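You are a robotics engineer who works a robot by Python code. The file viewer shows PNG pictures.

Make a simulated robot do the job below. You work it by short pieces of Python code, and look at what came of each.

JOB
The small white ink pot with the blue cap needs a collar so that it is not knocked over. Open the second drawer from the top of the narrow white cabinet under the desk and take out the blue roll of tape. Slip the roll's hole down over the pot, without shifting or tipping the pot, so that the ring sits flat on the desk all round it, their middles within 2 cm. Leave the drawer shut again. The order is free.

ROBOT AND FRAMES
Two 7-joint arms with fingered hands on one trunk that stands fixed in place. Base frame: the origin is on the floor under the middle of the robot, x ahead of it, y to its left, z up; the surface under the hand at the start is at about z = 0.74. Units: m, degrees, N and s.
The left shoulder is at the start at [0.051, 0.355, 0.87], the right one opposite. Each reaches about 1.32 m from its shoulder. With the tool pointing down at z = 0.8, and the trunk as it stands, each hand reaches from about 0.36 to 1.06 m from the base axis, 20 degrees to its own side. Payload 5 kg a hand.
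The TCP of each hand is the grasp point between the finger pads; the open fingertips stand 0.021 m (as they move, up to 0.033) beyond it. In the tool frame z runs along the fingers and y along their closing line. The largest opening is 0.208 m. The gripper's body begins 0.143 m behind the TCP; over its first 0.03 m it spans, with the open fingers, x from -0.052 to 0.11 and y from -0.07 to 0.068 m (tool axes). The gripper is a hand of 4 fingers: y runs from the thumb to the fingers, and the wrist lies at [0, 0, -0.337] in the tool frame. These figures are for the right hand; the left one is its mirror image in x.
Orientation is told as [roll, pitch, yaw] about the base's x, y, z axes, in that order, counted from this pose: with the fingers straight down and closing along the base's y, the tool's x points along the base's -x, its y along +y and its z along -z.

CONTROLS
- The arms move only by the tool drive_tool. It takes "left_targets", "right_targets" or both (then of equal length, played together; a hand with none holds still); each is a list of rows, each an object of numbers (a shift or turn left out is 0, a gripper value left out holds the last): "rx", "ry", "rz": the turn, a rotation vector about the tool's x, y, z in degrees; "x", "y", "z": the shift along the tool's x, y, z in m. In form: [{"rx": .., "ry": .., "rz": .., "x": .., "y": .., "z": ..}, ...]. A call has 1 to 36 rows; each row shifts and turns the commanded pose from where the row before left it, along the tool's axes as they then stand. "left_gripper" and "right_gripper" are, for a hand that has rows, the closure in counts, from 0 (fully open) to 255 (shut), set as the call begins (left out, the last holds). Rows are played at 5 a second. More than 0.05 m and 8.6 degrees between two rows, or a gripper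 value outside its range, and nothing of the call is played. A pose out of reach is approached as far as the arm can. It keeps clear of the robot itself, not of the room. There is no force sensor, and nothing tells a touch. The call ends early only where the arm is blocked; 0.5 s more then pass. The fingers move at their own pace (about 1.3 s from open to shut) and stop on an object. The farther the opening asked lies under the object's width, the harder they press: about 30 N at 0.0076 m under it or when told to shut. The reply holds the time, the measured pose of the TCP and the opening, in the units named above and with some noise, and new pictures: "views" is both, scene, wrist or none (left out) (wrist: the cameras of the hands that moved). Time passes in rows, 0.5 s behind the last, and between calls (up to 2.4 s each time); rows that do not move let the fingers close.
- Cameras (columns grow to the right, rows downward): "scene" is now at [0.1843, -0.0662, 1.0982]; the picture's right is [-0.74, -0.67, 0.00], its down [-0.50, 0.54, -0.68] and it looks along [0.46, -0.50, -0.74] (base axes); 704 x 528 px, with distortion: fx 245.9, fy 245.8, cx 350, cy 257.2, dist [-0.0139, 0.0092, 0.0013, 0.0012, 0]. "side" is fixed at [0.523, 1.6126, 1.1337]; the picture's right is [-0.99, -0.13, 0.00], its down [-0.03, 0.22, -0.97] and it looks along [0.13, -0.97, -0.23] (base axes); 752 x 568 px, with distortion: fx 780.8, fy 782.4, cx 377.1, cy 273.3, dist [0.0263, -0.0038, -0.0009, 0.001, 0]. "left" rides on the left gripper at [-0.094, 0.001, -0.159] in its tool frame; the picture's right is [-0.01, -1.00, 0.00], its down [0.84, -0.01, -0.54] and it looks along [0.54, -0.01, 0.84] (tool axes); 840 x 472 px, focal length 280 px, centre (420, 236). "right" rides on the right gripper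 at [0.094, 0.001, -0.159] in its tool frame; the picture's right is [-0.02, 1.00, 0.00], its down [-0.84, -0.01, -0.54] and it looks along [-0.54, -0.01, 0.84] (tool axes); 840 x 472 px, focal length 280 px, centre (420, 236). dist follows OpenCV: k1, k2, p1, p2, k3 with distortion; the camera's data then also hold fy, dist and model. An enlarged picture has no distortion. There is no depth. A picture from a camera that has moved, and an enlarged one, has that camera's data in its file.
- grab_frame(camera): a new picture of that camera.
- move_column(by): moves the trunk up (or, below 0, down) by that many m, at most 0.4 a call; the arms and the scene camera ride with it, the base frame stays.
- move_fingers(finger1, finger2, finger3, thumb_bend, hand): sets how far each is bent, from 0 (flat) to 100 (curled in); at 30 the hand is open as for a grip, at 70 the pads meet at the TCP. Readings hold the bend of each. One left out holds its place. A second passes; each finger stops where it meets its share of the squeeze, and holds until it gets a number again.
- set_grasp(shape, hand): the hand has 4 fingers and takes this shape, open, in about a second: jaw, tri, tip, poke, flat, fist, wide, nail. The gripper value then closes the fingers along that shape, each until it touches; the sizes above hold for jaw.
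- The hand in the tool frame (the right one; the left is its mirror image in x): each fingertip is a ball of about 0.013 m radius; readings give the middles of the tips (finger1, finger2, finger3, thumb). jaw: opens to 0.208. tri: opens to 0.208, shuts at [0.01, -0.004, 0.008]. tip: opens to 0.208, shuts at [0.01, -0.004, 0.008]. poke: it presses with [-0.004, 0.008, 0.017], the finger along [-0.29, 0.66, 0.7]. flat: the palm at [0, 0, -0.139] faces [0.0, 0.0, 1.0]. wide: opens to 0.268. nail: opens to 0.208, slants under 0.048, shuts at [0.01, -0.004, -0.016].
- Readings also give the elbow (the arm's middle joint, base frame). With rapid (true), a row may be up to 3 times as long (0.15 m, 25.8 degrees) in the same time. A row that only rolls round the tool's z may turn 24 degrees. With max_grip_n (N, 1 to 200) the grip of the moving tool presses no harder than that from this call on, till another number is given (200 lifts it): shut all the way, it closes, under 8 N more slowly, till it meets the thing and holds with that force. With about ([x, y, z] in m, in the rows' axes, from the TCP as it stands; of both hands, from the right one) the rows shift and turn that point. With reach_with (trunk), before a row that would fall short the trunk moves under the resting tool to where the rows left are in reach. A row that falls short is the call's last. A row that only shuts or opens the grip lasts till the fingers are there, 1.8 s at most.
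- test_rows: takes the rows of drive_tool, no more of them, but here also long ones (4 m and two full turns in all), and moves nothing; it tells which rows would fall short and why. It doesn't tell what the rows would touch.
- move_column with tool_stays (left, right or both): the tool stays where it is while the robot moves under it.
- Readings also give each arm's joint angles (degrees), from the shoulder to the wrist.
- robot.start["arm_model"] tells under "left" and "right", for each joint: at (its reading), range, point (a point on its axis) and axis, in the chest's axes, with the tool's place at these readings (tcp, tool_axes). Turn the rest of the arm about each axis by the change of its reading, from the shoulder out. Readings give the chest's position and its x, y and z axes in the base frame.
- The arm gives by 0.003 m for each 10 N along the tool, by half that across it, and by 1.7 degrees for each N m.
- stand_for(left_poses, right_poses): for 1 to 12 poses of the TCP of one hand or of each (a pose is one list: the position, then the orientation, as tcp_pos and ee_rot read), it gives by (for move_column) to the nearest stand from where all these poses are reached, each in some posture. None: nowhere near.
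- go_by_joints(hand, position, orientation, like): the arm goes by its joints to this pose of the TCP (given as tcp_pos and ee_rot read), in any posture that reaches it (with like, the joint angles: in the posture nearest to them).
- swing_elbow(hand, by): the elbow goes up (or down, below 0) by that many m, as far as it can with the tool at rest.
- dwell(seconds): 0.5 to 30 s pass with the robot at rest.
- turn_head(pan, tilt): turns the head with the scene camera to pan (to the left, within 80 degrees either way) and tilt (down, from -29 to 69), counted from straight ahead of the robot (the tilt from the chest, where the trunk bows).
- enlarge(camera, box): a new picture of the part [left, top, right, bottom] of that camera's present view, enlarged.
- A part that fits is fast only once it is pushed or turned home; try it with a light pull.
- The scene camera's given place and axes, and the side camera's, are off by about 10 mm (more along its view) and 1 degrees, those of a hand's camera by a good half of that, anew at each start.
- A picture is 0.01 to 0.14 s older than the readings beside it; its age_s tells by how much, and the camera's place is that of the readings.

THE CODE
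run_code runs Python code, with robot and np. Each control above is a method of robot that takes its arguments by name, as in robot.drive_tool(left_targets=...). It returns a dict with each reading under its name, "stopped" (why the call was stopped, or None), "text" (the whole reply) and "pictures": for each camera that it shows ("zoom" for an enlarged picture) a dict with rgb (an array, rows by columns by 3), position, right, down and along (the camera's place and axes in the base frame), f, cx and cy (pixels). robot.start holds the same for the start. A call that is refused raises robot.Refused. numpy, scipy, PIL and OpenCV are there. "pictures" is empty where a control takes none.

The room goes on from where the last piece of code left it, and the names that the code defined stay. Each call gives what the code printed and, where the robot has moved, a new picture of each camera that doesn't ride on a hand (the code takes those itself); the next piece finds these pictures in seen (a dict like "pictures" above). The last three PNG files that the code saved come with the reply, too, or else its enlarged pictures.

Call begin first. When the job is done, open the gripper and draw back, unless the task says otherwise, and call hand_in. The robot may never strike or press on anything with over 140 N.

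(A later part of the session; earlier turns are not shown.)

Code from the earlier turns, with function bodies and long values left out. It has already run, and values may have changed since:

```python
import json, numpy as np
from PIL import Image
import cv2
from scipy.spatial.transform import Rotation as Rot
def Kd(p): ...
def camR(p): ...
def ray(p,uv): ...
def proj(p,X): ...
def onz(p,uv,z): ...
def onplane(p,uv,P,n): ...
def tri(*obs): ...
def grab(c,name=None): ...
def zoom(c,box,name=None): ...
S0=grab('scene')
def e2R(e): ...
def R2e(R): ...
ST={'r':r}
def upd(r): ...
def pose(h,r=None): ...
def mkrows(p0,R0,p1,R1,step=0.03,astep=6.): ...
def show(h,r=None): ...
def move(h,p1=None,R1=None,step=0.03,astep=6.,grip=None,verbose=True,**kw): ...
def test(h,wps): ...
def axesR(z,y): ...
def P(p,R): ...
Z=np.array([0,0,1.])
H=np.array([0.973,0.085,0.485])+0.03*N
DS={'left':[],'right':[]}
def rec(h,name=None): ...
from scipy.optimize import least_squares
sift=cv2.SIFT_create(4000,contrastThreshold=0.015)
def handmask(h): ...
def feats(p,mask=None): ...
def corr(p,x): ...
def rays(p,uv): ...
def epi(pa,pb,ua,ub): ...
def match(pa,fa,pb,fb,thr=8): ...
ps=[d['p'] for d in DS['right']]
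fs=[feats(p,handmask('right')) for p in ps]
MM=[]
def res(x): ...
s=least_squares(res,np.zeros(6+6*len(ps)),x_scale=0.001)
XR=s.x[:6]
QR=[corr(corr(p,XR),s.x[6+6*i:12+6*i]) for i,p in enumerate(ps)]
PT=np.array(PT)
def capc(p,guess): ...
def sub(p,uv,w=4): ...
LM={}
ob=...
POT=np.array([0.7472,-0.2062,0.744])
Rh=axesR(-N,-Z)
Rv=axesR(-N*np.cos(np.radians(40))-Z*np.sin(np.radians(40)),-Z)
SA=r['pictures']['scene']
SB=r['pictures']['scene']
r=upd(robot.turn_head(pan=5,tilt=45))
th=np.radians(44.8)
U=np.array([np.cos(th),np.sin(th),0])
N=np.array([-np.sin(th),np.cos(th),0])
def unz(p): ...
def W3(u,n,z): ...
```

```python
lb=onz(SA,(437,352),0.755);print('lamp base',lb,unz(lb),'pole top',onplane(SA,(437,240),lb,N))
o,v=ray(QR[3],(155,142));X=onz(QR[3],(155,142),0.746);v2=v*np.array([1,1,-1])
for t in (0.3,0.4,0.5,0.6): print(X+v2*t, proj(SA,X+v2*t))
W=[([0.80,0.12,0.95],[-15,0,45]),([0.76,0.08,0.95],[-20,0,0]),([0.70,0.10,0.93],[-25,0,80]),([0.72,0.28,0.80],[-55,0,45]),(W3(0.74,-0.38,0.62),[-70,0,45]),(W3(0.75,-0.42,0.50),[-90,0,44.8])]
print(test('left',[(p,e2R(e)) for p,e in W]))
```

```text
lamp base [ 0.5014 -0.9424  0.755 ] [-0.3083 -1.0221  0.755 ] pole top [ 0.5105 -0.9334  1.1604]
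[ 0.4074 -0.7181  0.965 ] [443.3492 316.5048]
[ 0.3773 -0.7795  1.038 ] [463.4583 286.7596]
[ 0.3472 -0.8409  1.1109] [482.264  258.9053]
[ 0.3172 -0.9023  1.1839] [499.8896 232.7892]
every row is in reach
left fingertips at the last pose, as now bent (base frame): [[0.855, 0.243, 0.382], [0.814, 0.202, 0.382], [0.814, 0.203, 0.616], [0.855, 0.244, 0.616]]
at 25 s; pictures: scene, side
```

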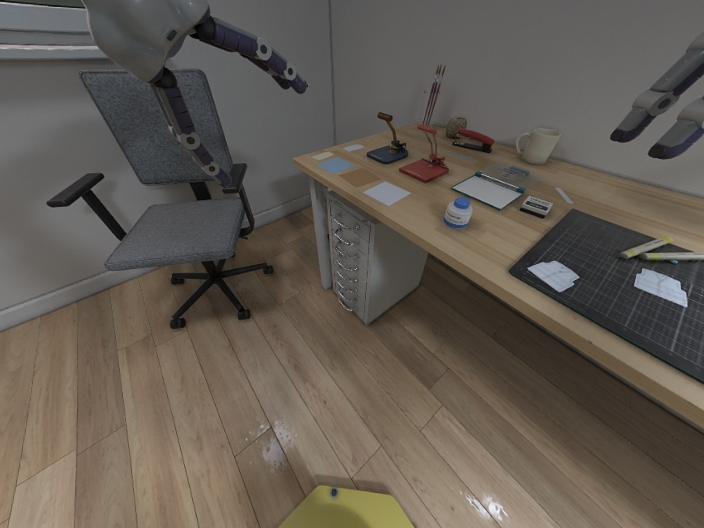

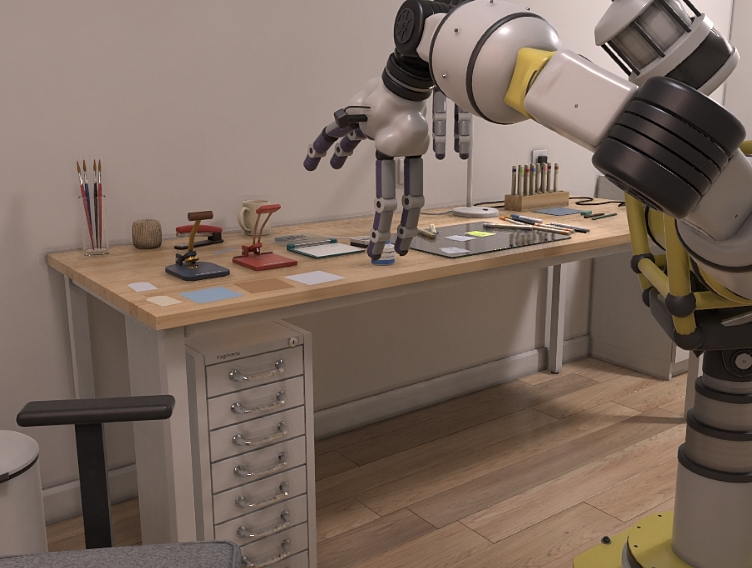

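```python
move('right',[0.69,-0.34,1.05],e2R([0,0,5]))
for i,(p,e) in enumerate(W[:4]):
    move('left',p,e2R(e)); upd(robot.dwell(seconds=0.5)); rec('left','l%d'%i)
```

```text
right t 26.2 pos [0.6901, -0.3377, 1.0509] rot [-0.2, 0.3, 4.6] open 0.2081 q [149.2, 32.1, -113.3, 74.8, -50.1, 108.7, 125.5] elbow [0.3384, -0.5951, 1.2148] stopped None
left t 27.6 pos [0.8, 0.1226, 0.9477] rot [-14.7, 0.0, 45.0] open 0.208 q [132.6, 23.8, -98.8, 76.1, -61.7, 89.0, 8.2] elbow [0.4438, 0.5264, 1.1475] stopped None
left t 30.2 pos [0.7593, 0.0801, 0.951] rot [-19.8, 0.1, -0.4] open 0.208 q [125.3, 24.0, -88.8, 73.6, -56.0, 92.9, -34.4] elbow [0.4737, 0.5283, 1.1037] stopped None
left t 34.0 pos [0.7006, 0.0992, 0.9298] rot [-25.2, 0.1, 79.8] open 0.208 q [145.1, 27.3, -105.6, 103.1, -69.2, 77.3, 62.1] elbow [0.3716, 0.557, 1.2131] stopped None
left t 36.7 pos [0.7185, 0.2809, 0.8013] rot [-55.0, 0.3, 45.1] open 0.208 q [128.7, 72.7, -109.5, 127.3, -87.1, 39.0, 13.8] elbow [0.2171, 0.833, 0.96] stopped None
at 37 s; pictures: scene, side, l1.png, l2.png, l3.png
```

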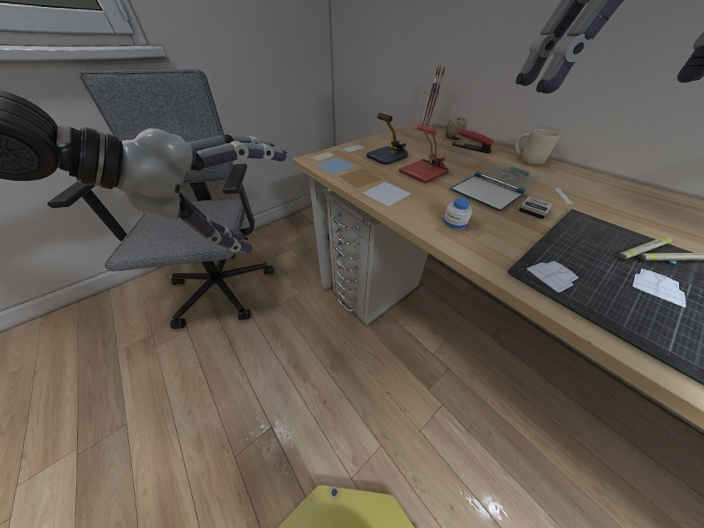

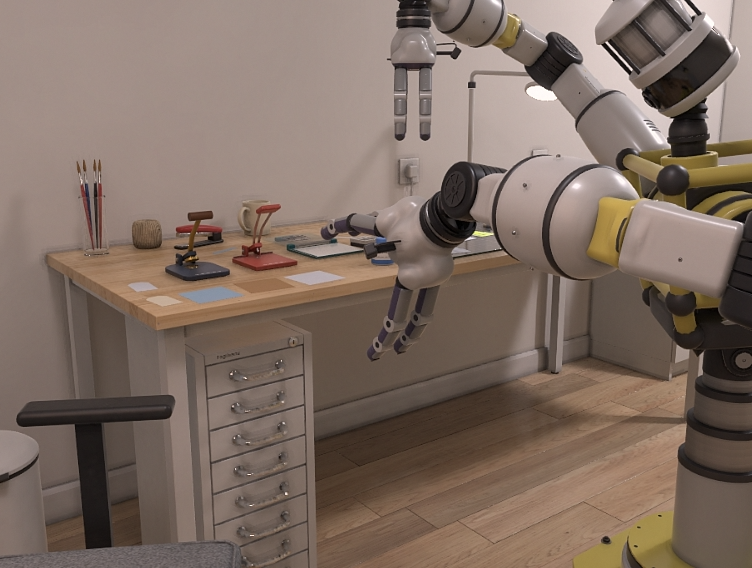

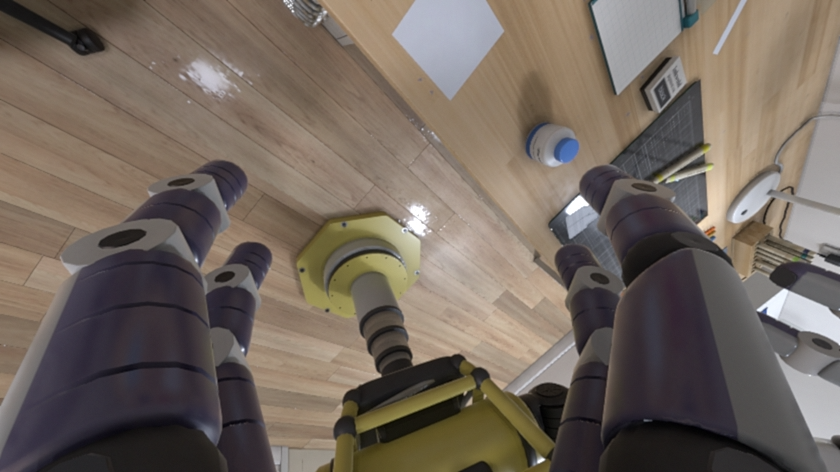

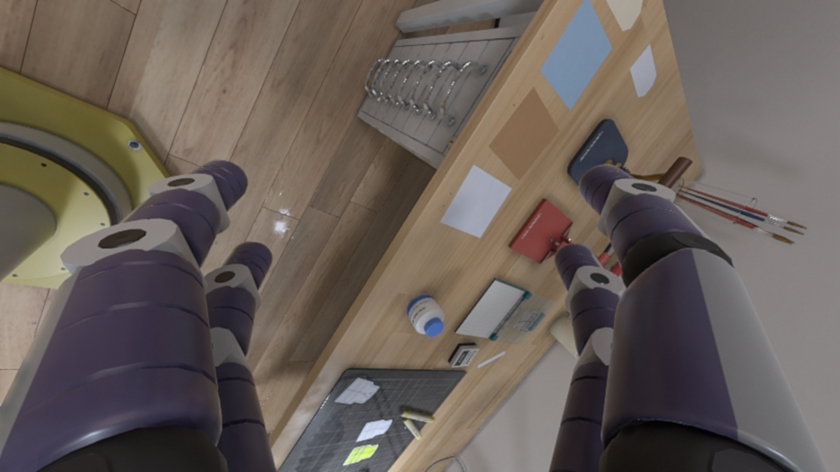

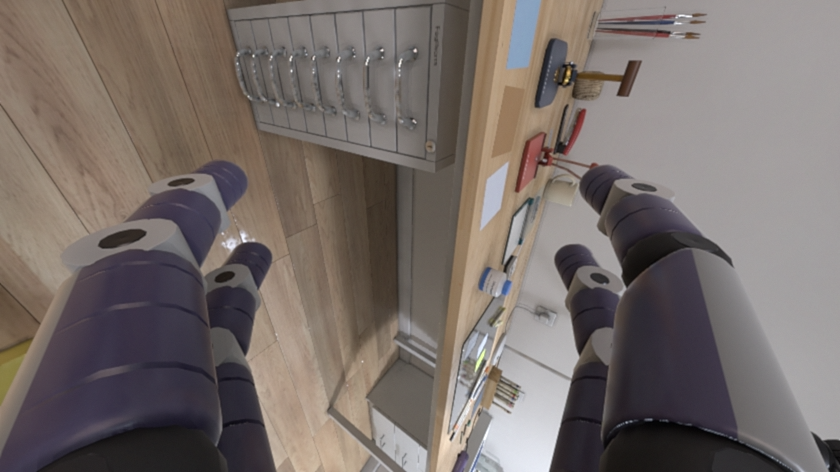

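```python
def lmask(): return handmask('r')[:,::-1].copy()
pl=[d['p'] for d in DS['left']];fl=[feats(p,lmask()) for p in pl]
ML=[]
for i in range(len(pl)):
    for j in range(i+1,len(pl)):
        ua,ub=match(pl[i],fl[i],pl[j],fl[j])
        if len(ua)>5: ML.append((i,j,ua,ub))
print([(i,j,len(a)) for i,j,a,b in ML])
# landmarks known from right camera
OB=[]
for i,p in enumerate(pl):
    for nm in ('pa','pb','pc','pd'):
        u=proj(p,LM[nm])
        if 8<u[0]<832 and 8<u[1]<464 and lmask()[int(u[1]),int(u[0])]: OB.append((i,nm,u))
def resl(x,use=()):
    q=[corr(corr(p,x[:6]),x[6+6*i:12+6*i]) for i,p in enumerate(pl)]
    e=np.concatenate([epi(q[i],q[j],a,b) for i,j,a,b in ML]+[proj(q[i],LM[nm])-u for i,nm,u in use])/0.4
    e=np.sign(e)*np.sqrt(np.log1p(e**2))
    return np.r_[e,x[:3]/0.005,x[3:6]/0.01,(x[6:].reshape(-1,6)/np.array([.0004]*3+[.0012]*3)).ravel()]
s=least_squares(resl,np.zeros(6+6*len(pl)),x_scale=0.001)
XL=s.x[:6];print(XL[:3],np.degrees(XL[3:]))
QL=[corr(corr(p,XL),s.x[6+6*i:12+6*i]) for i,p in enumerate(pl)]
use=[(i,nm,sub(pl[i],proj(QL[i],LM[nm]))) for i,nm,u in OB]
print([(i,nm,np.round(proj(QL[i],LM[nm])-u,1)) for i,nm,u in use])
s=least_squares(resl,s.x,x_scale=0.001,kwargs=dict(use=use))
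XL=s.x[:6];print(XL[:3],np.degrees(XL[3:]),np.sqrt(np.diag(np.linalg.inv(s.jac.T@s.jac)))[:6])
QL=[corr(corr(p,XL),s.x[6+6*i:12+6*i]) for i,p in enumerate(pl)]
print([(i,nm,np.round(proj(QL[i],LM[nm])-u,1)) for i,nm,u in use])
X=tri((QL[0],(367,16)),(QR[0],(650,190)),(S0,(188,272)),(SB,(385,259)));print(X,unz(X[0]))
X=tri((QL[0],(150,55)),(QR[0],(817,168)),(S0,(28,304)),(SB,(305,231)));print(X,unz(X[0]))
for uv in [(722,290),(838,290)]: print(unz(onz(QR[5],uv,0.47)))
for uv in [(367,16),(150,55)]: print(unz(onz(QL[0],uv,0.47)))
```

```text
[(0, 1, 19), (0, 2, 27), (0, 3, 45), (0, 4, 13), (0, 5, 13), (1, 2, 70), (1, 3, 31), (1, 4, 56), (1, 5, 55), (2, 3, 85), (2, 4, 48), (2, 5, 14), (3, 4, 32), (3, 5, 9), (4, 5, 16)]
[ 0.001  -0.0006  0.0045] [0.4853 0.7728 0.4038]
[(0, 'pa', array([ 1.4, -0.5])), (0, 'pb', array([ 0.9, -1.5])), (1, 'pa', array([0.5, 0.2])), (1, 'pb', array([ 0.5, -0.7])), (1, 'pc', array([0.4, 0.2])), (1, 'pd', array([0.1, 0. ])), (2, 'pa', array([1., 0.])), (2, 'pb', array([ 1.4, -1. ])), (2, 'pc', array([ 1.1, -0. ])), (2, 'pd', array([ 0.7, -0.2])), (3, 'pa', array([ 1.7, -1. ])), (3, 'pb', array([ 1.4, -2.3])), (3, 'pd', array([ 1. , -1.5])), (4, 'pa', array([0.4, 0.6])), (4, 'pb', array([-0.1,  0.1])), (4, 'pc', array([-0.1,  0.2])), (4, 'pd', array([-0.1, -0.2])), (5, 'pa', array([0.1, 0.4])), (5, 'pb', array([-0.8, -0.1])), (5, 'pc', array([-0.4, -0.6])), (5, 'pd', array([-0.6,  0.1]))]
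[ 0.0017 -0.0012  0.0031] [0.4209 0.7464 0.4068] [0.0005 0.0006 0.0008 0.0011 0.0013 0.0011]
[(0, 'pa', array([0.3, 0.2])), (0, 'pb', array([-0.3, -0.6])), (1, 'pa', array([0.2, 0.3])), (1, 'pb', array([ 0.1, -0.4])), (1, 'pc', array([0. , 0.4])), (1, 'pd', array([-0.3,  0.1])), (2, 'pa', array([0.3, 0.1])), (2, 'pb', array([ 0.6, -0.7])), (2, 'pc', array([0.2, 0.3])), (2, 'pd', array([-0.1, -0.1])), (3, 'pa', array([ 0.7, -0.1])), (3, 'pb', array([ 0.4, -0.9])), (3, 'pd', array([-0.3, -0.3])), (4, 'pa', array([0.2, 0.4])), (4, 'pb', array([-0.3,  0. ])), (4, 'pc', array([-0.4,  0. ])), (4, 'pd', array([-0.3, -0.5])), (5, 'pa', array([0. , 0.5])), (5, 'pb', array([-0.9,  0.1])), (5, 'pc', array([-0.5, -0.3])), (5, 'pd', array([-0.6,  0.2]))]
(array([0.8943, 0.5515, 0.4011]), [0.005, 0.0075, 0.0057, 0.005]) [ 1.0231 -0.2388  0.4011]
(array([0.7794, 1.0006, 0.4122]), [0.0021, 0.0145, 0.0131, 0.0239]) [1.2581 0.1608 0.4122]
[ 0.9754 -0.2672  0.47  ]
[ 1.0609 -0.0924  0.47  ]
[ 1.0101 -0.2463  0.47  ]
[1.2284 0.1277 0.47  ]
at 37 s; pictures: none, as the robot has not moved
```

```python
def recL(name=None): return corr(rec('left',name),XL)
def recR(name=None): return corr(rec('right',name),XR)
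move('left',W3(0.72,-0.39,0.63),e2R([-70,0,45])); upd(robot.dwell(seconds=0.5)); A1=recL('a1')
Rh=axesR(-N,-Z)
move('left',W3(0.74,-0.44,0.50),Rh); upd(robot.dwell(seconds=0.5)); A2=recL('a2')
print(ST['r']['text'])
```

```text
left t 39.3 pos [0.7862, 0.2318, 0.6297] rot [-70.1, -0.1, 44.7] open 0.208 q [92.0, 68.3, -99.9, 122.5, -146.3, 13.1, 49.4] elbow [0.273, 0.8123, 0.8427] stopped None
left t 42.3 pos [0.8382, 0.2103, 0.4966] rot [-89.9, -0.3, 44.7] open 0.208 q [34.9, 51.1, -51.7, 102.9, -157.6, -7.9, 30.1] elbow [0.2323, 0.7302, 0.5768] stopped None
time: 42.8
left_tcp_pos: [0.8381, 0.2101, 0.4966]
left_ee_rot: [-89.9, -0.2, 44.8]
left_opening: 0.208
left_shape: jaw
left_bend: [30.0, 30.0, 30.0, 30.0]
left_fingertips: [[-0.0288, 0.117, 0.0078], [0.029, 0.1167, 0.0086], [0.0285, -0.1164, 0.0087], [-0.029, -0.118, 0.0071]]
left_joint angles: [34.8, 51.0, -51.6, 103.0, -157.6, -7.8, 30.1]
left_elbow: [0.229, 0.7338, 0.572]
right_tcp_pos: [0.691, -0.3374, 1.0503]
right_ee_rot: [-0.1, -0.1, 4.6]
right_opening: 0.2081
right_shape: jaw
right_bend: [30.0, 30.0, 30.0, 30.0]
right_fingertips: [[0.0294, 0.1168, 0.0077], [-0.0293, 0.1169, 0.0077], [-0.0299, -0.1169, 0.0083], [0.0291, -0.1172, 0.0079]]
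right_joint angles: [149.7, 32.3, -113.6, 75.0, -49.9, 108.3, 125.5]
right_elbow: [0.3353, -0.5988, 1.2174]
trunk travel left (down, up): [-0.25, 0.371]
chest position: [0.0313, -0.0003, 0.8711]
chest axes: [[0.9925, 0.0, -0.1224], [0.0, 1.0, 0.0], [0.1224, 0.0, 0.9925]]
head pan, tilt: [5.0, 45.1]
at 43 s; pictures: scene, side, a1.png, a2.png
```

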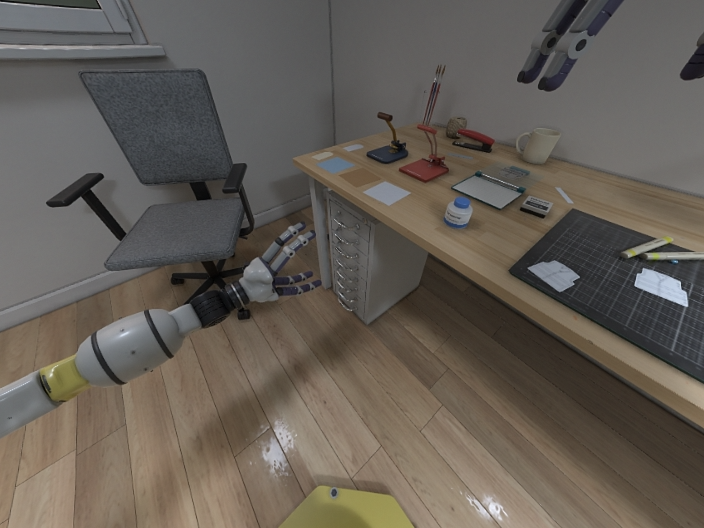

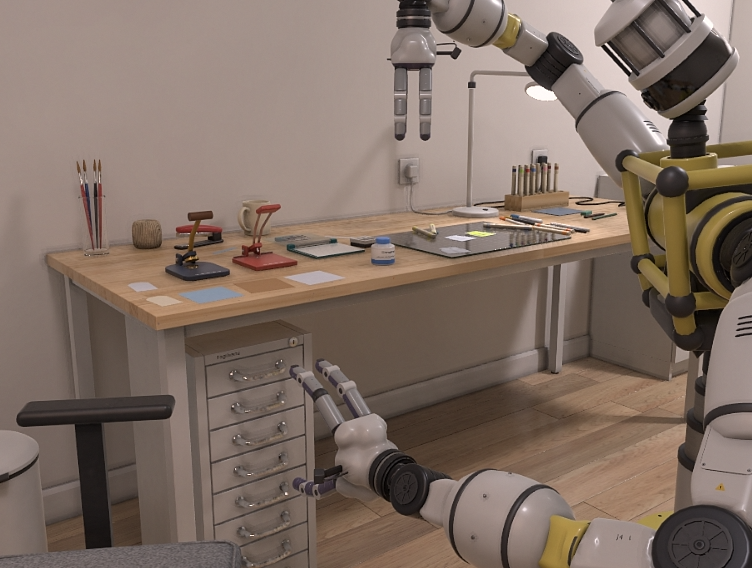

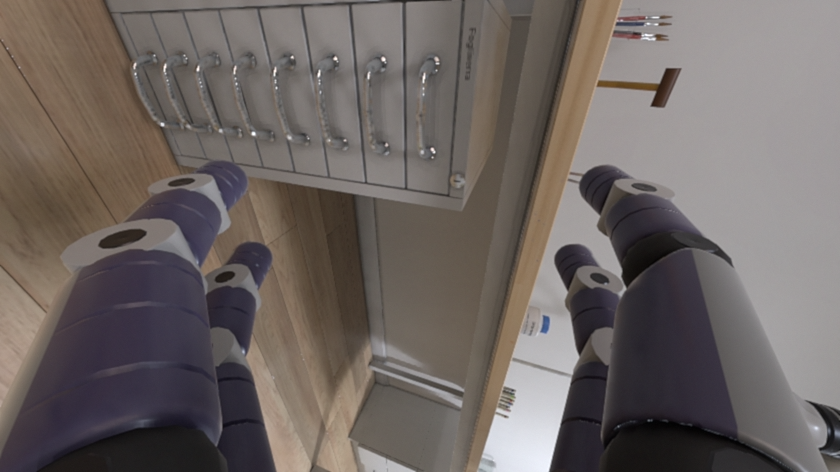

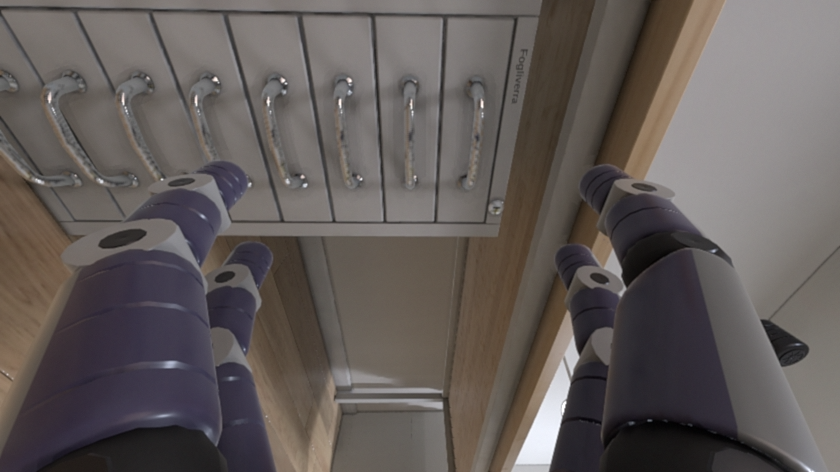

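```python
B1=corr(zoom('left',[270,0,550,240],'b1'),XL)
move('left',W3(0.70,-0.47,0.40),Rh); upd(robot.dwell(seconds=0.5)); A3=recL('a3')
B2=corr(zoom('left',[380,0,700,240],'b2'),XL)
```

```text
left t 44.1 pos [0.8258, 0.1586, 0.4054] rot [-90.2, 0.1, 45.2] open 0.208 q [33.5, 44.4, -57.7, 95.8, -138.6, -13.2, 5.4] elbow [0.2415, 0.6863, 0.5344] stopped None
at 45 s; pictures: scene, side, b1.png, a3.png, b2.png
```

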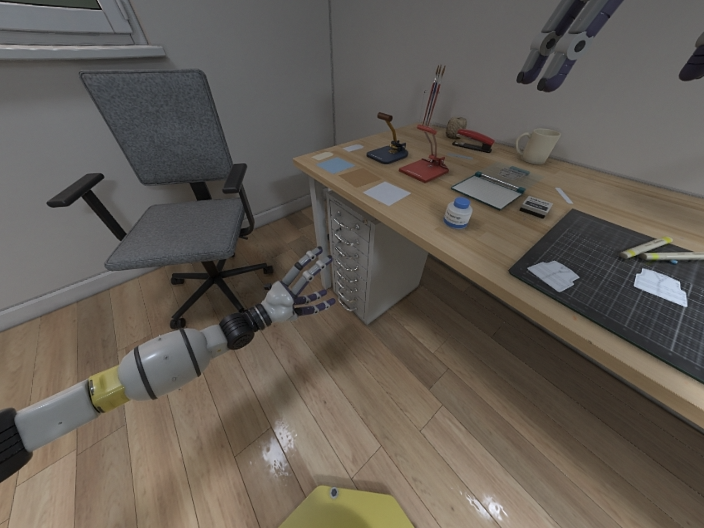

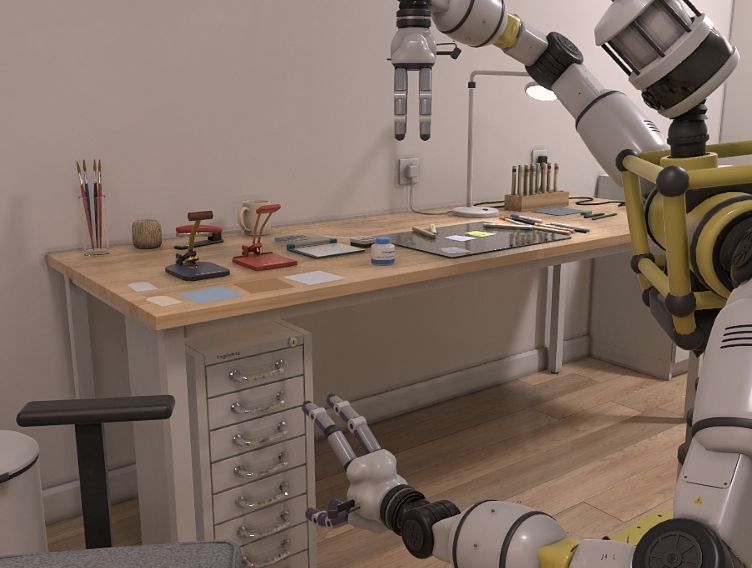

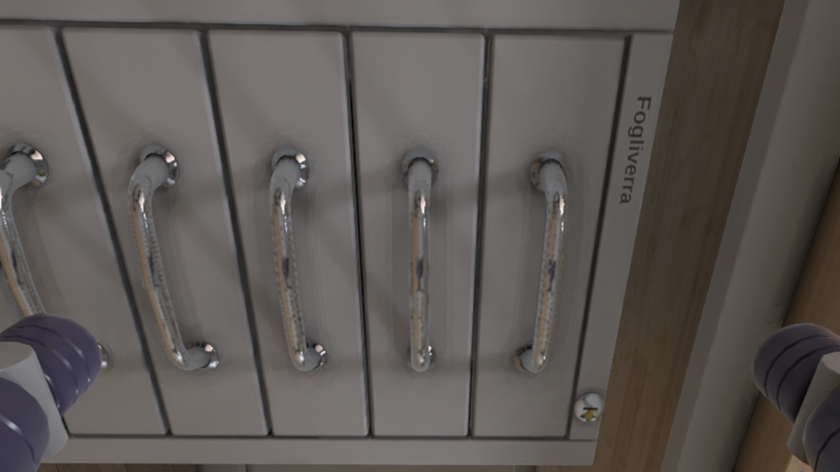

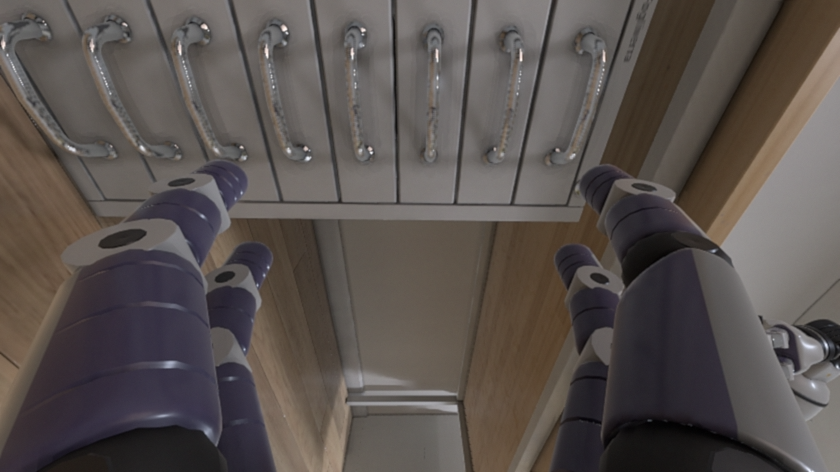

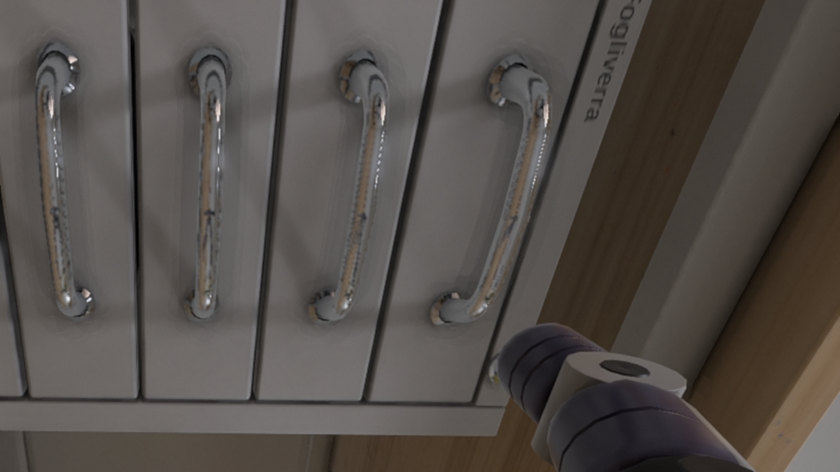

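```python
def tu(*o):
    X,e=tri(*o);return unz(X),e
print('mL',tu((B1,(420,167)),(B2,(359,78)),(A1,(380,64))))
print('mR',tu((B1,(422,358)),(B2,(324,308)),(A1,(384,149))))
print('g12',tu((B1,(472,438)),(B2,(365,401))),'g23',tu((B1,(370,437)),(B2,(254,400))))
print('g12L',tu((B1,(487,34)),(A1,(404,3))),'g23L',tu((B1,(348,31)),(A1,(351,5))))
print('top corner',tu((B1,(592,467)),(B2,(496,435)),(A1,(463,211))))
zh=tu((B1,(420,167)),(B2,(359,78)),(A1,(380,64)))[0][2]
for uv in [(376,95),(375,130),(368,175),(360,220),(352,265),(344,298)]: print(unz(onz(B2,uv,zh)))
for uv in [(370,72),(368,90),(369,110),(370,130),(373,145)]: print(unz(onz(A1,uv,zh)))
for uv in [(283,190),(283,230),(287,270),(293,320),(299,352)]: print('h3',unz(onz(B1,uv,zh-0.072)))
for uv in [(140,195),(147,235),(157,280),(168,325),(178,352)]: print('h4',unz(onz(B1,uv,zh-0.144)))
```

```text
mL (array([ 0.8104, -0.6349,  0.4939]), [0.0018, 0.0016, 0.0002])
mR (array([ 0.6995, -0.6332,  0.4939]), [0.0004, 0.0009, 0.0004])
g12 (array([ 0.6389, -0.6336,  0.5298]), [0.0002, 0.0002]) g23 (array([ 0.6428, -0.6265,  0.4569]), [0.0004, 0.0004])
g12L (array([ 0.8718, -0.6374,  0.5279]), [0.0, 0.0]) g23L (array([ 0.872 , -0.6364,  0.4576]), [0.0001, 0.0001])
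top corner (array([ 0.615 , -0.6348,  0.6228]), [0.0018, 0.0007, 0.002])
[ 0.8009 -0.6014  0.4939]
[ 0.788  -0.5943  0.4939]
[ 0.7705 -0.5933  0.4939]
[ 0.7516 -0.5936  0.4939]
[ 0.7311 -0.594   0.4939]
[ 0.7139 -0.5979  0.4939]
[ 0.8018 -0.6053  0.4939]
[ 0.7824 -0.5967  0.4939]
[ 0.7594 -0.5953  0.4939]
[ 0.7349 -0.5939  0.4939]
[ 0.7139 -0.5992  0.4939]
h3 [ 0.8025 -0.6072  0.4219]
h3 [ 0.7847 -0.5963  0.4219]
h3 [ 0.7649 -0.5936  0.4219]
h3 [ 0.7379 -0.5923  0.4219]
h3 [ 0.7175 -0.5964  0.4219]
h4 [ 0.8002 -0.6003  0.3499]
h4 [ 0.7815 -0.5969  0.3499]
h4 [ 0.7587 -0.5953  0.3499]
h4 [ 0.7338 -0.5947  0.3499]
h4 [ 0.7163 -0.5984  0.3499]
at 45 s; pictures: none, as the robot has not moved
```

```python
move('left',W3(0.755,-0.48,0.494),Rh,grip=205)
move('left',W3(0.755,-0.535,0.494),Rh,step=0.015)
r=upd(robot.dwell(seconds=0.5));print(r['left_fingertips'],r['left_bend'],unz(r['left_tcp_pos']))
A4=recL('a4')
zz=zoom('side',[200,340,400,490],'s1')
print(test('left',[(W3(0.755,-0.602,0.494),Rh)]+[(W3(0.755,n,0.494),Rh) for n in (-0.5,-0.4,-0.3,-0.25,-0.2)]))
```

```text
left t 45.9 pos [0.8727, 0.1906, 0.4955] rot [-90.0, 0.1, 44.7] open 0.1353 q [43.7, 49.4, -61.1, 98.1, -138.2, -9.9, 14.1] elbow [0.2783, 0.7199, 0.594] stopped None
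left t 47.3 pos [0.9124, 0.1536, 0.4906] rot [-90.0, 0.1, 44.6] open 0.0452 q [47.9, 44.0, -63.9, 92.4, -138.0, -9.5, 14.1] elbow [0.3155, 0.6861, 0.5869] stopped None
[[-0.0294, 0.0309, 0.0076], [0.0293, 0.0314, 0.0087], [0.0288, -0.0325, 0.0082], [-0.0298, -0.0323, 0.0072]] [63.0, 63.0, 63.0, 61.0] [ 0.7559 -0.5343  0.4906]
every row is in reach
left fingertips at the last pose, as now bent (base frame): [[0.704, 0.404, 0.462], [0.662, 0.363, 0.462], [0.662, 0.363, 0.526], [0.703, 0.404, 0.527]]
at 48 s; pictures: scene, side, a4.png, s1.png
```

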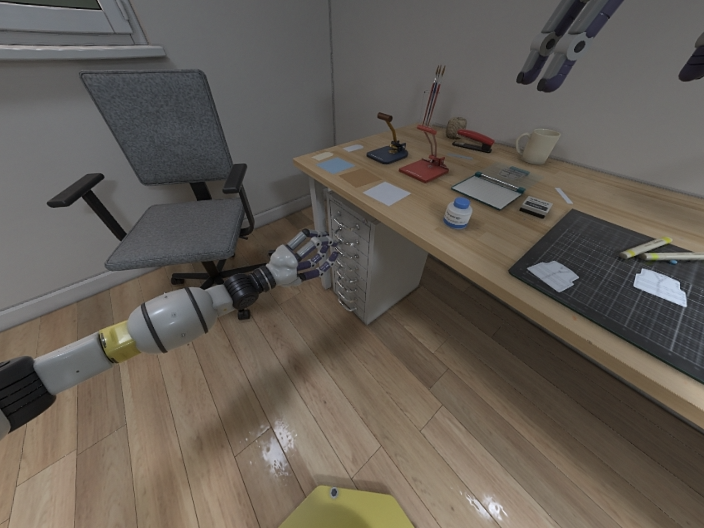

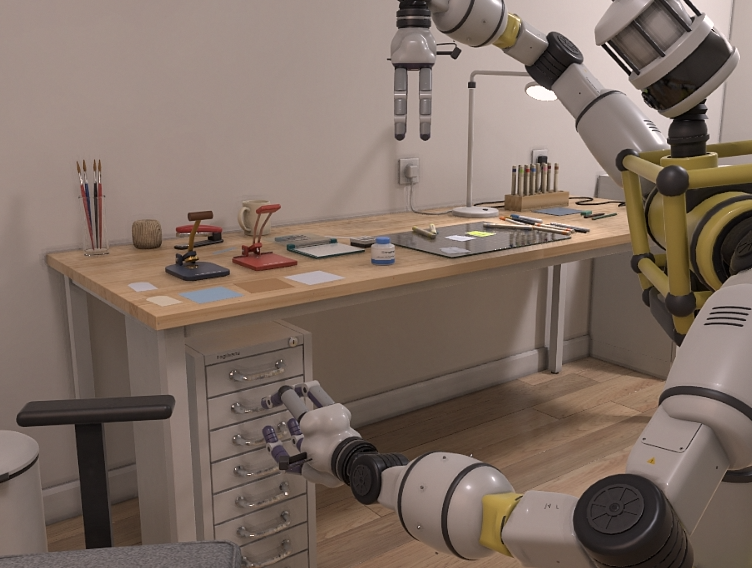

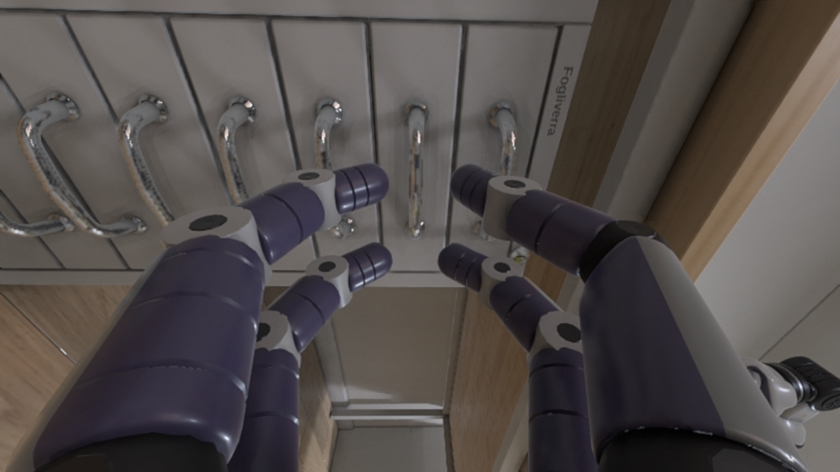

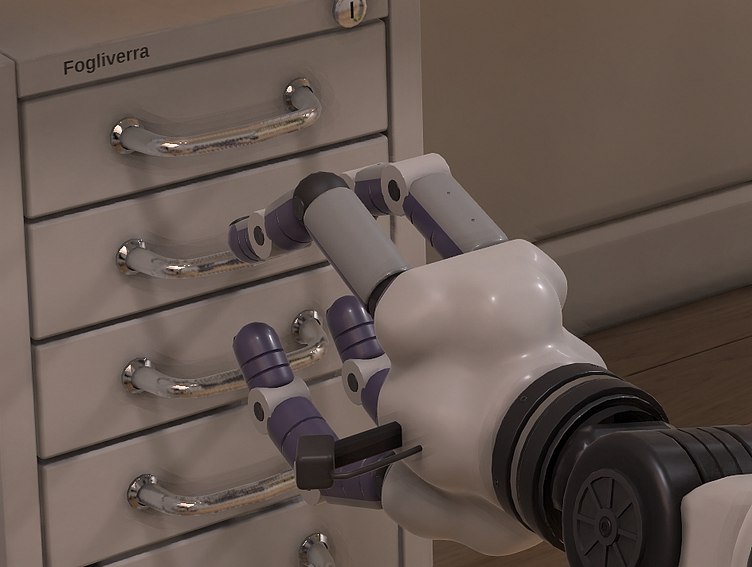

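```python
def intool(p,uv,x,h='left'):
    p0,R0=pose(h);X=onplane(p,uv,p0+R0[:,0]*x,R0[:,0]);return R0.T@(X-p0)
for nm,uv,x in [('tip',(368,184),-0.029),('tip',(471,184),-0.029),('dip',(311,177),-0.043),('dip',(514,185),-0.043),('pip',(207,223),-0.045),('far dip',(327,267),0.015),('far dip',(503,267),0.015),('far pip',(567,331),0.013),('outer',(290,175),-0.04),('outer',(540,183),-0.04)]:
    print(nm,intool(A4,uv,x))
print(proj(A4,[W3(0.81,-0.635,0.494),W3(0.70,-0.635,0.494),W3(0.755,-0.594,0.494)]))
p0,R0=pose('left');print(proj(A4,[p0+R0@np.array(t) for t in ST['r']['left_fingertips']]))
```

```text
tip [-0.029   0.0265  0.006 ]
tip [-0.029  -0.0372  0.0081]
dip [-0.043   0.0502 -0.0205]
dip [-0.043  -0.0506 -0.0279]
pip [-0.045   0.0694 -0.0713]
far dip [ 0.015   0.0514 -0.0201]
far dip [ 0.015  -0.0579 -0.0189]
far pip [ 0.013  -0.0745 -0.0694]
outer [-0.04    0.0653 -0.0099]
outer [-0.04   -0.0683 -0.0171]
[[416.925  114.8683]
 [415.4717 226.3593]
 [416.166  194.1403]]
[[361.1081 182.3161]
 [368.2134 257.8718]
 [455.5283 258.3377]
 [463.5229 183.2123]]
at 48 s; pictures: none, as the robot has not moved
```

```python
def go(h,p1=None,R1=None,fine=True,tol=0.0012,**kw):
    p0,R0=pose(h);p1=p0 if p1 is None else np.array(p1,float);R1=R0 if R1 is None else R1
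    r=move(h,p1,R1,verbose=False,**kw);st=r['stopped']
    upd(robot.dwell(seconds=0.5))
    if fine and not st:
        p,R=pose(h);e=np.linalg.norm(p-p1);a=np.degrees(Rot.from_matrix(R.T@R1).magnitude())
        if (e>tol or a>0.5) and e<0.008:
            move(h,p1,R1,verbose=False);upd(robot.dwell(seconds=0.5))
    r=ST['r'];print(h,'unz',unz(r[h+'_tcp_pos']),'rot',r[h+'_ee_rot'],'open',r[h+'_opening'],'q',r[h+'_joint angles'],'elb',r[h+'_elbow'],'stop',st)
    return st
go('left',W3(0.755,-0.565,0.494),Rh,grip=227,step=0.01)
print(ST['r']['left_fingertips'])
A5=recL('a5')
print(proj(A5,[W3(0.81,-0.635,0.494),W3(0.70,-0.635,0.494),W3(0.755,-0.594,0.494)]))
```

```text
left unz [ 0.7538 -0.5649  0.4938] rot [-89.6, -0.2, 45.2] open 0.0219 q [48.8, 40.8, -63.2, 90.3, -137.7, -7.3, 12.7] elb [0.3364, 0.6633, 0.5775] stop None
[[-0.0294, 0.0247, 0.0087], [0.0292, 0.0237, 0.0079], [0.029, -0.0241, 0.0084], [-0.029, -0.0239, 0.0093]]
[[411.8943 119.352 ]
 [412.1917 241.6325]
 [411.2603 209.0885]]
at 51 s; pictures: scene, side, a5.png
```

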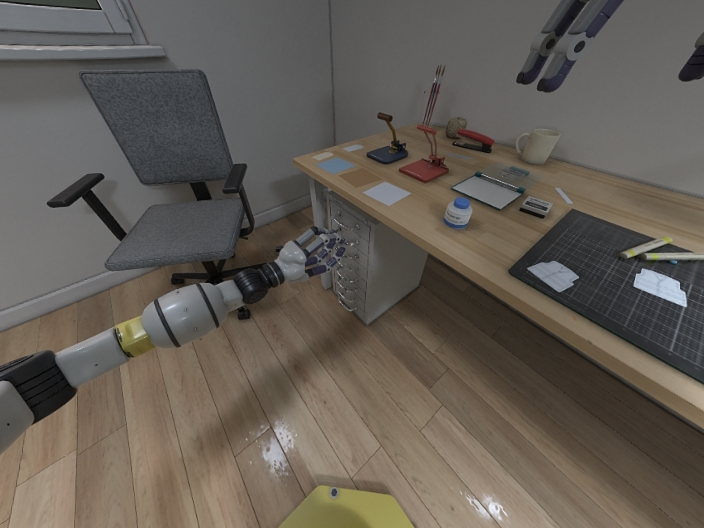

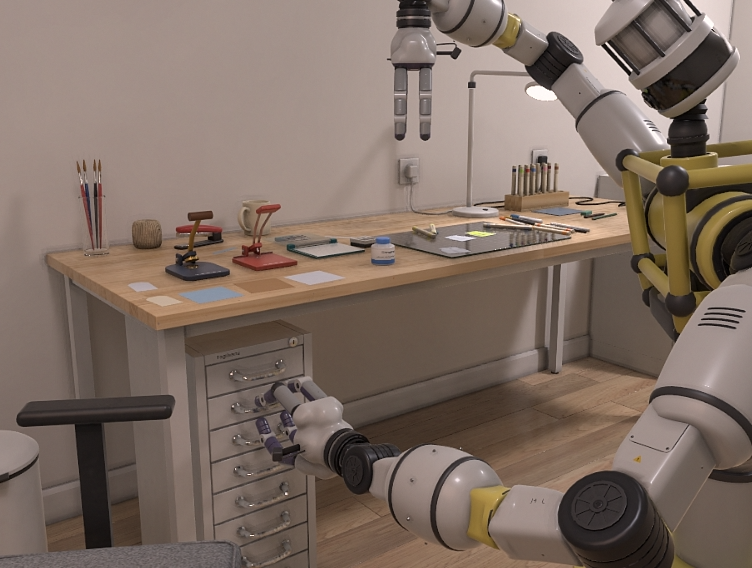

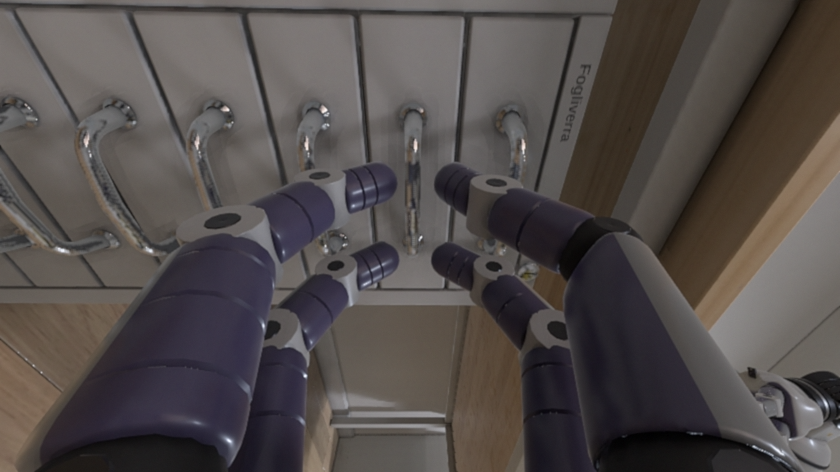

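```python
go('left',W3(0.755,-0.601,0.4935),Rh,step=0.008)
print(ST['r']['left_fingertips'])
A6=recL('a6')
zz=zoom('side',[200,340,340,470],'s1')
```

```text
left unz [ 0.7573 -0.6015  0.4937] rot [-90.1, 0.2, 44.8] open 0.0219 q [52.3, 37.4, -66.1, 85.4, -137.1, -8.9, 13.5] elb [0.3623, 0.639, 0.5789] stop None
[[-0.0294, 0.0247, 0.0087], [0.0292, 0.0237, 0.0079], [0.029, -0.0241, 0.0084], [-0.029, -0.0239, 0.0093]]
at 53 s; pictures: scene, side, a6.png, s1.png
```

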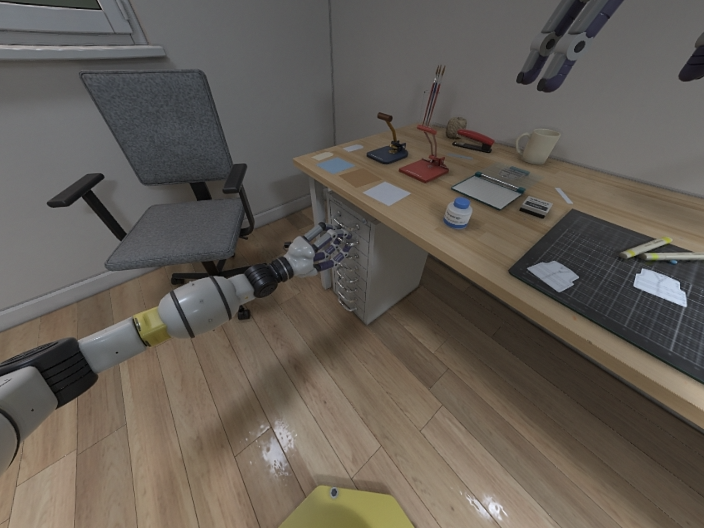

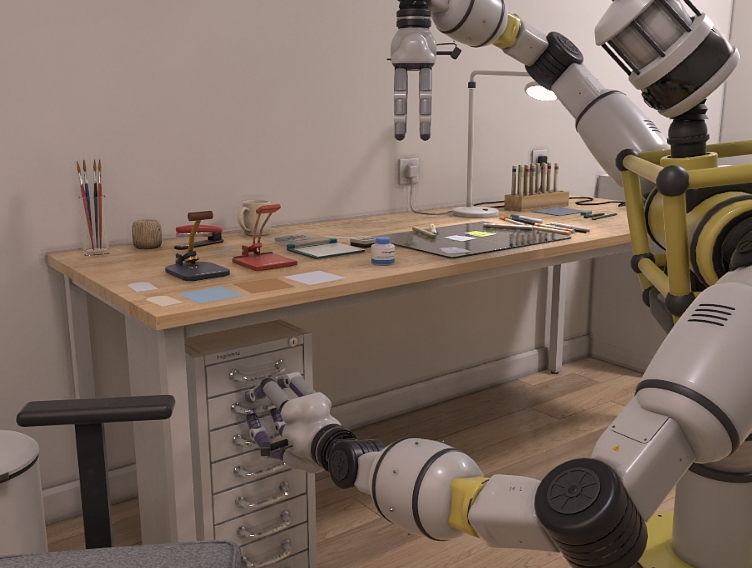

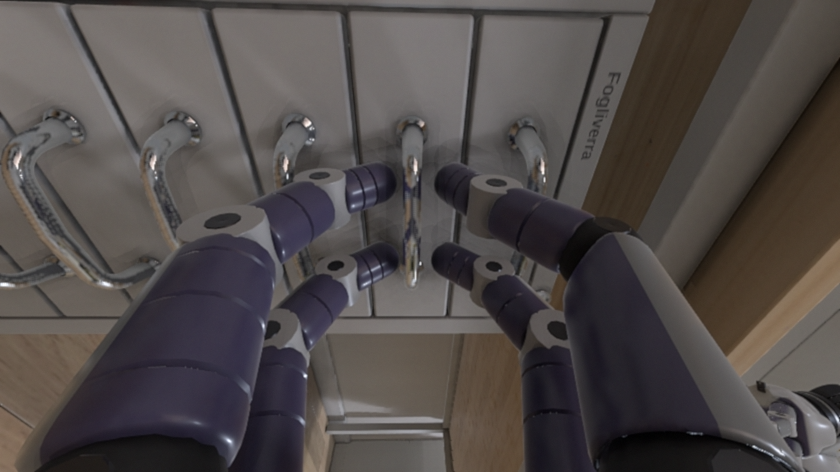

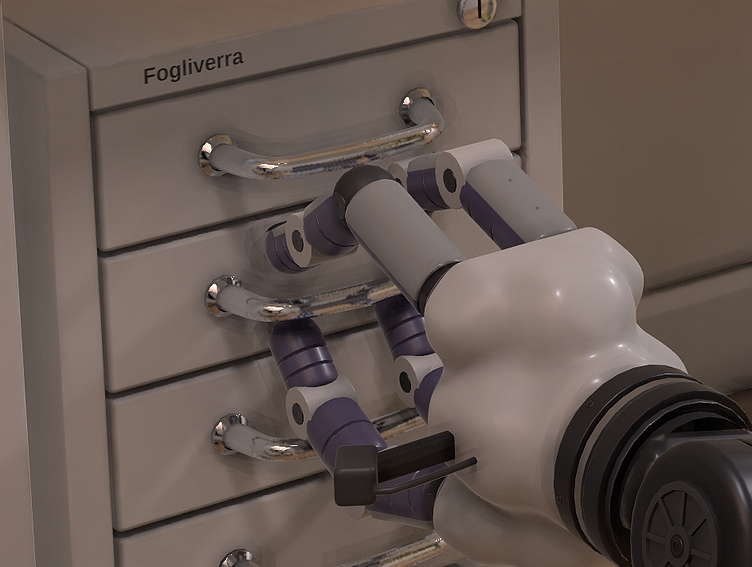

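```python
def grip(h,v,n=3,**kw):
    r=upd(robot.drive_tool(**{h+'_targets':[{}]*n,h+'_gripper':v},**kw));upd(robot.dwell(seconds=0.5));r=ST['r']
    print('open',r[h+'_opening'],r[h+'_fingertips'],r[h+'_bend'],unz(r[h+'_tcp_pos']),r[h+'_ee_rot'])
grip('left',255,max_grip_n=30)
A7=recL('a7')
go('left',W3(0.756,-0.58,0.4935),Rh,step=0.004,fine=False)
print(ST['r']['left_fingertips'])
A8=recL('a8')
zz=zoom('side',[200,340,340,470],'s1')
```

```text
open 0.0001 [[-0.0285, 0.0079, 0.0056], [0.0292, 0.0117, 0.0082], [0.0287, -0.0081, 0.006], [-0.0289, -0.0101, 0.0079]] [71.0, 71.0, 72.0, 70.0] [ 0.7572 -0.6017  0.4934] [-90.2, 0.0, 44.8]
left unz [ 0.7543 -0.5811  0.4932] rot [-90.2, 0.1, 45.2] open 0.0001 q [50.3, 39.3, -64.6, 88.1, -136.6, -8.5, 12.3] elb [0.3475, 0.6508, 0.5802] stop None
[[-0.0285, 0.0079, 0.0056], [0.0286, 0.0087, 0.0066], [0.0287, -0.006, 0.0059], [-0.0289, -0.0101, 0.0079]]
at 58 s; pictures: scene, side, a7.png, a8.png, s1.png
```

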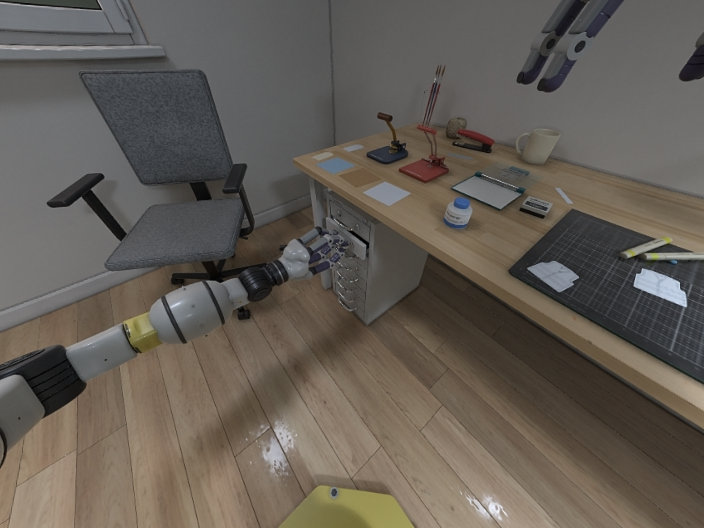

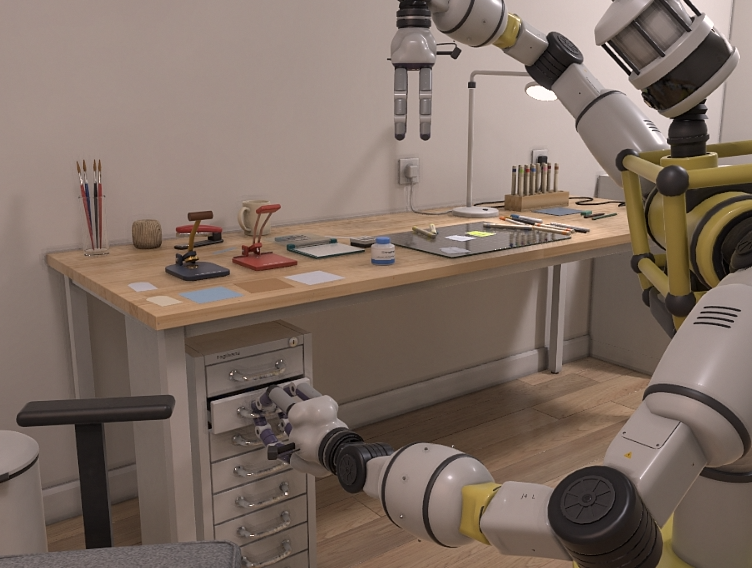

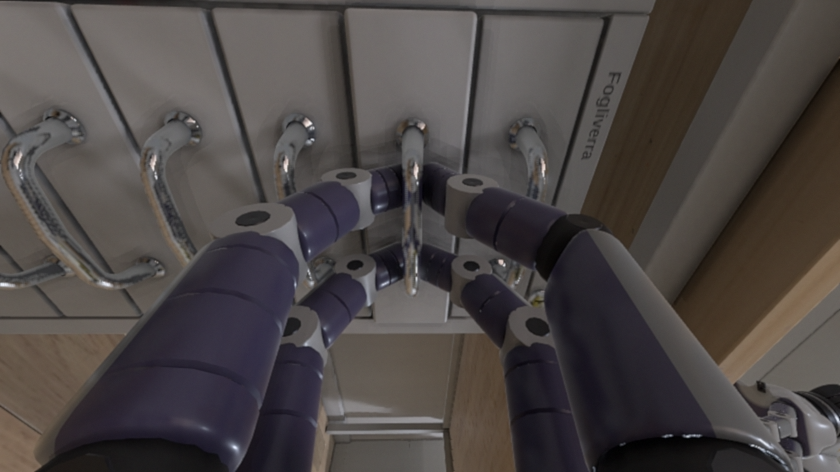

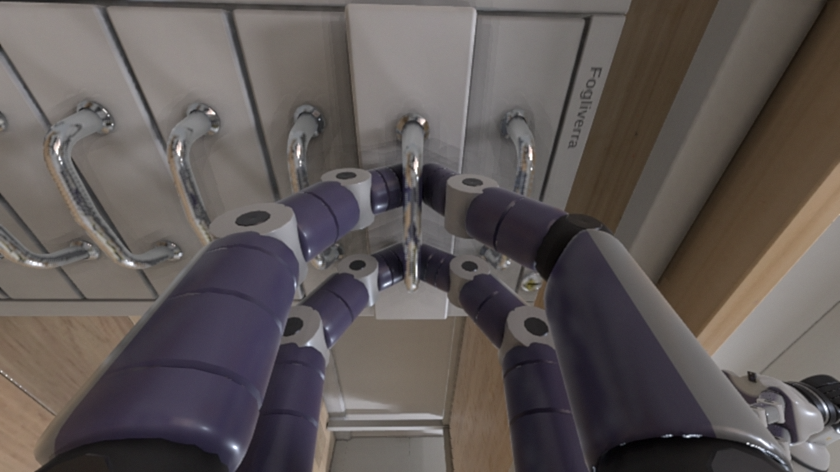

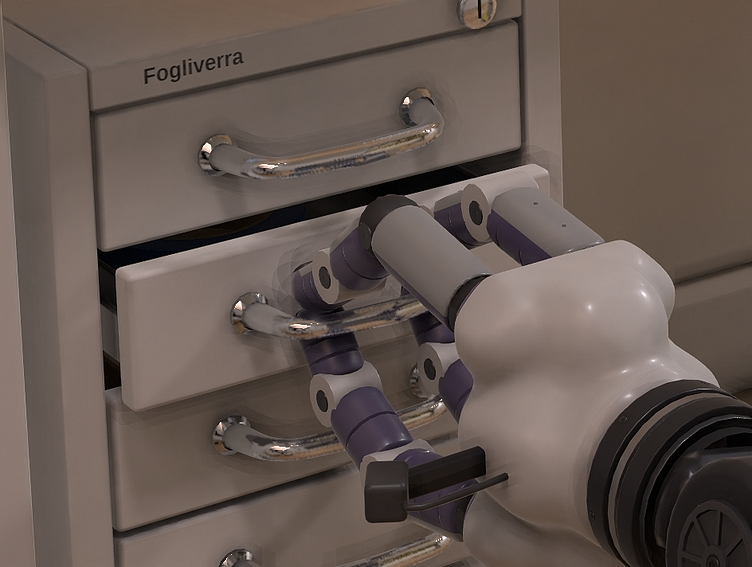

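```python
go('left',W3(0.755,-0.43,0.4935),Rh,step=0.008,fine=False)
print(ST['r']['left_fingertips'])
A8=recL('a8')
zz=zoom('side',[180,320,380,490],'s1')
zs=zoom('scene',[270,170,400,290],'s2')
```

```text
left unz [ 0.756  -0.4293  0.4945] rot [-89.7, -0.1, 44.6] open 0.0001 q [40.2, 54.5, -59.5, 102.0, -138.5, -11.8, 14.6] elb [0.2411, 0.7503, 0.6111] stop None
[[-0.0285, 0.0079, 0.0056], [0.0287, 0.009, 0.008], [0.0287, -0.006, 0.0059], [-0.0289, -0.0101, 0.0079]]
at 62 s; pictures: scene, side, a8.png, s1.png, s2.png
```

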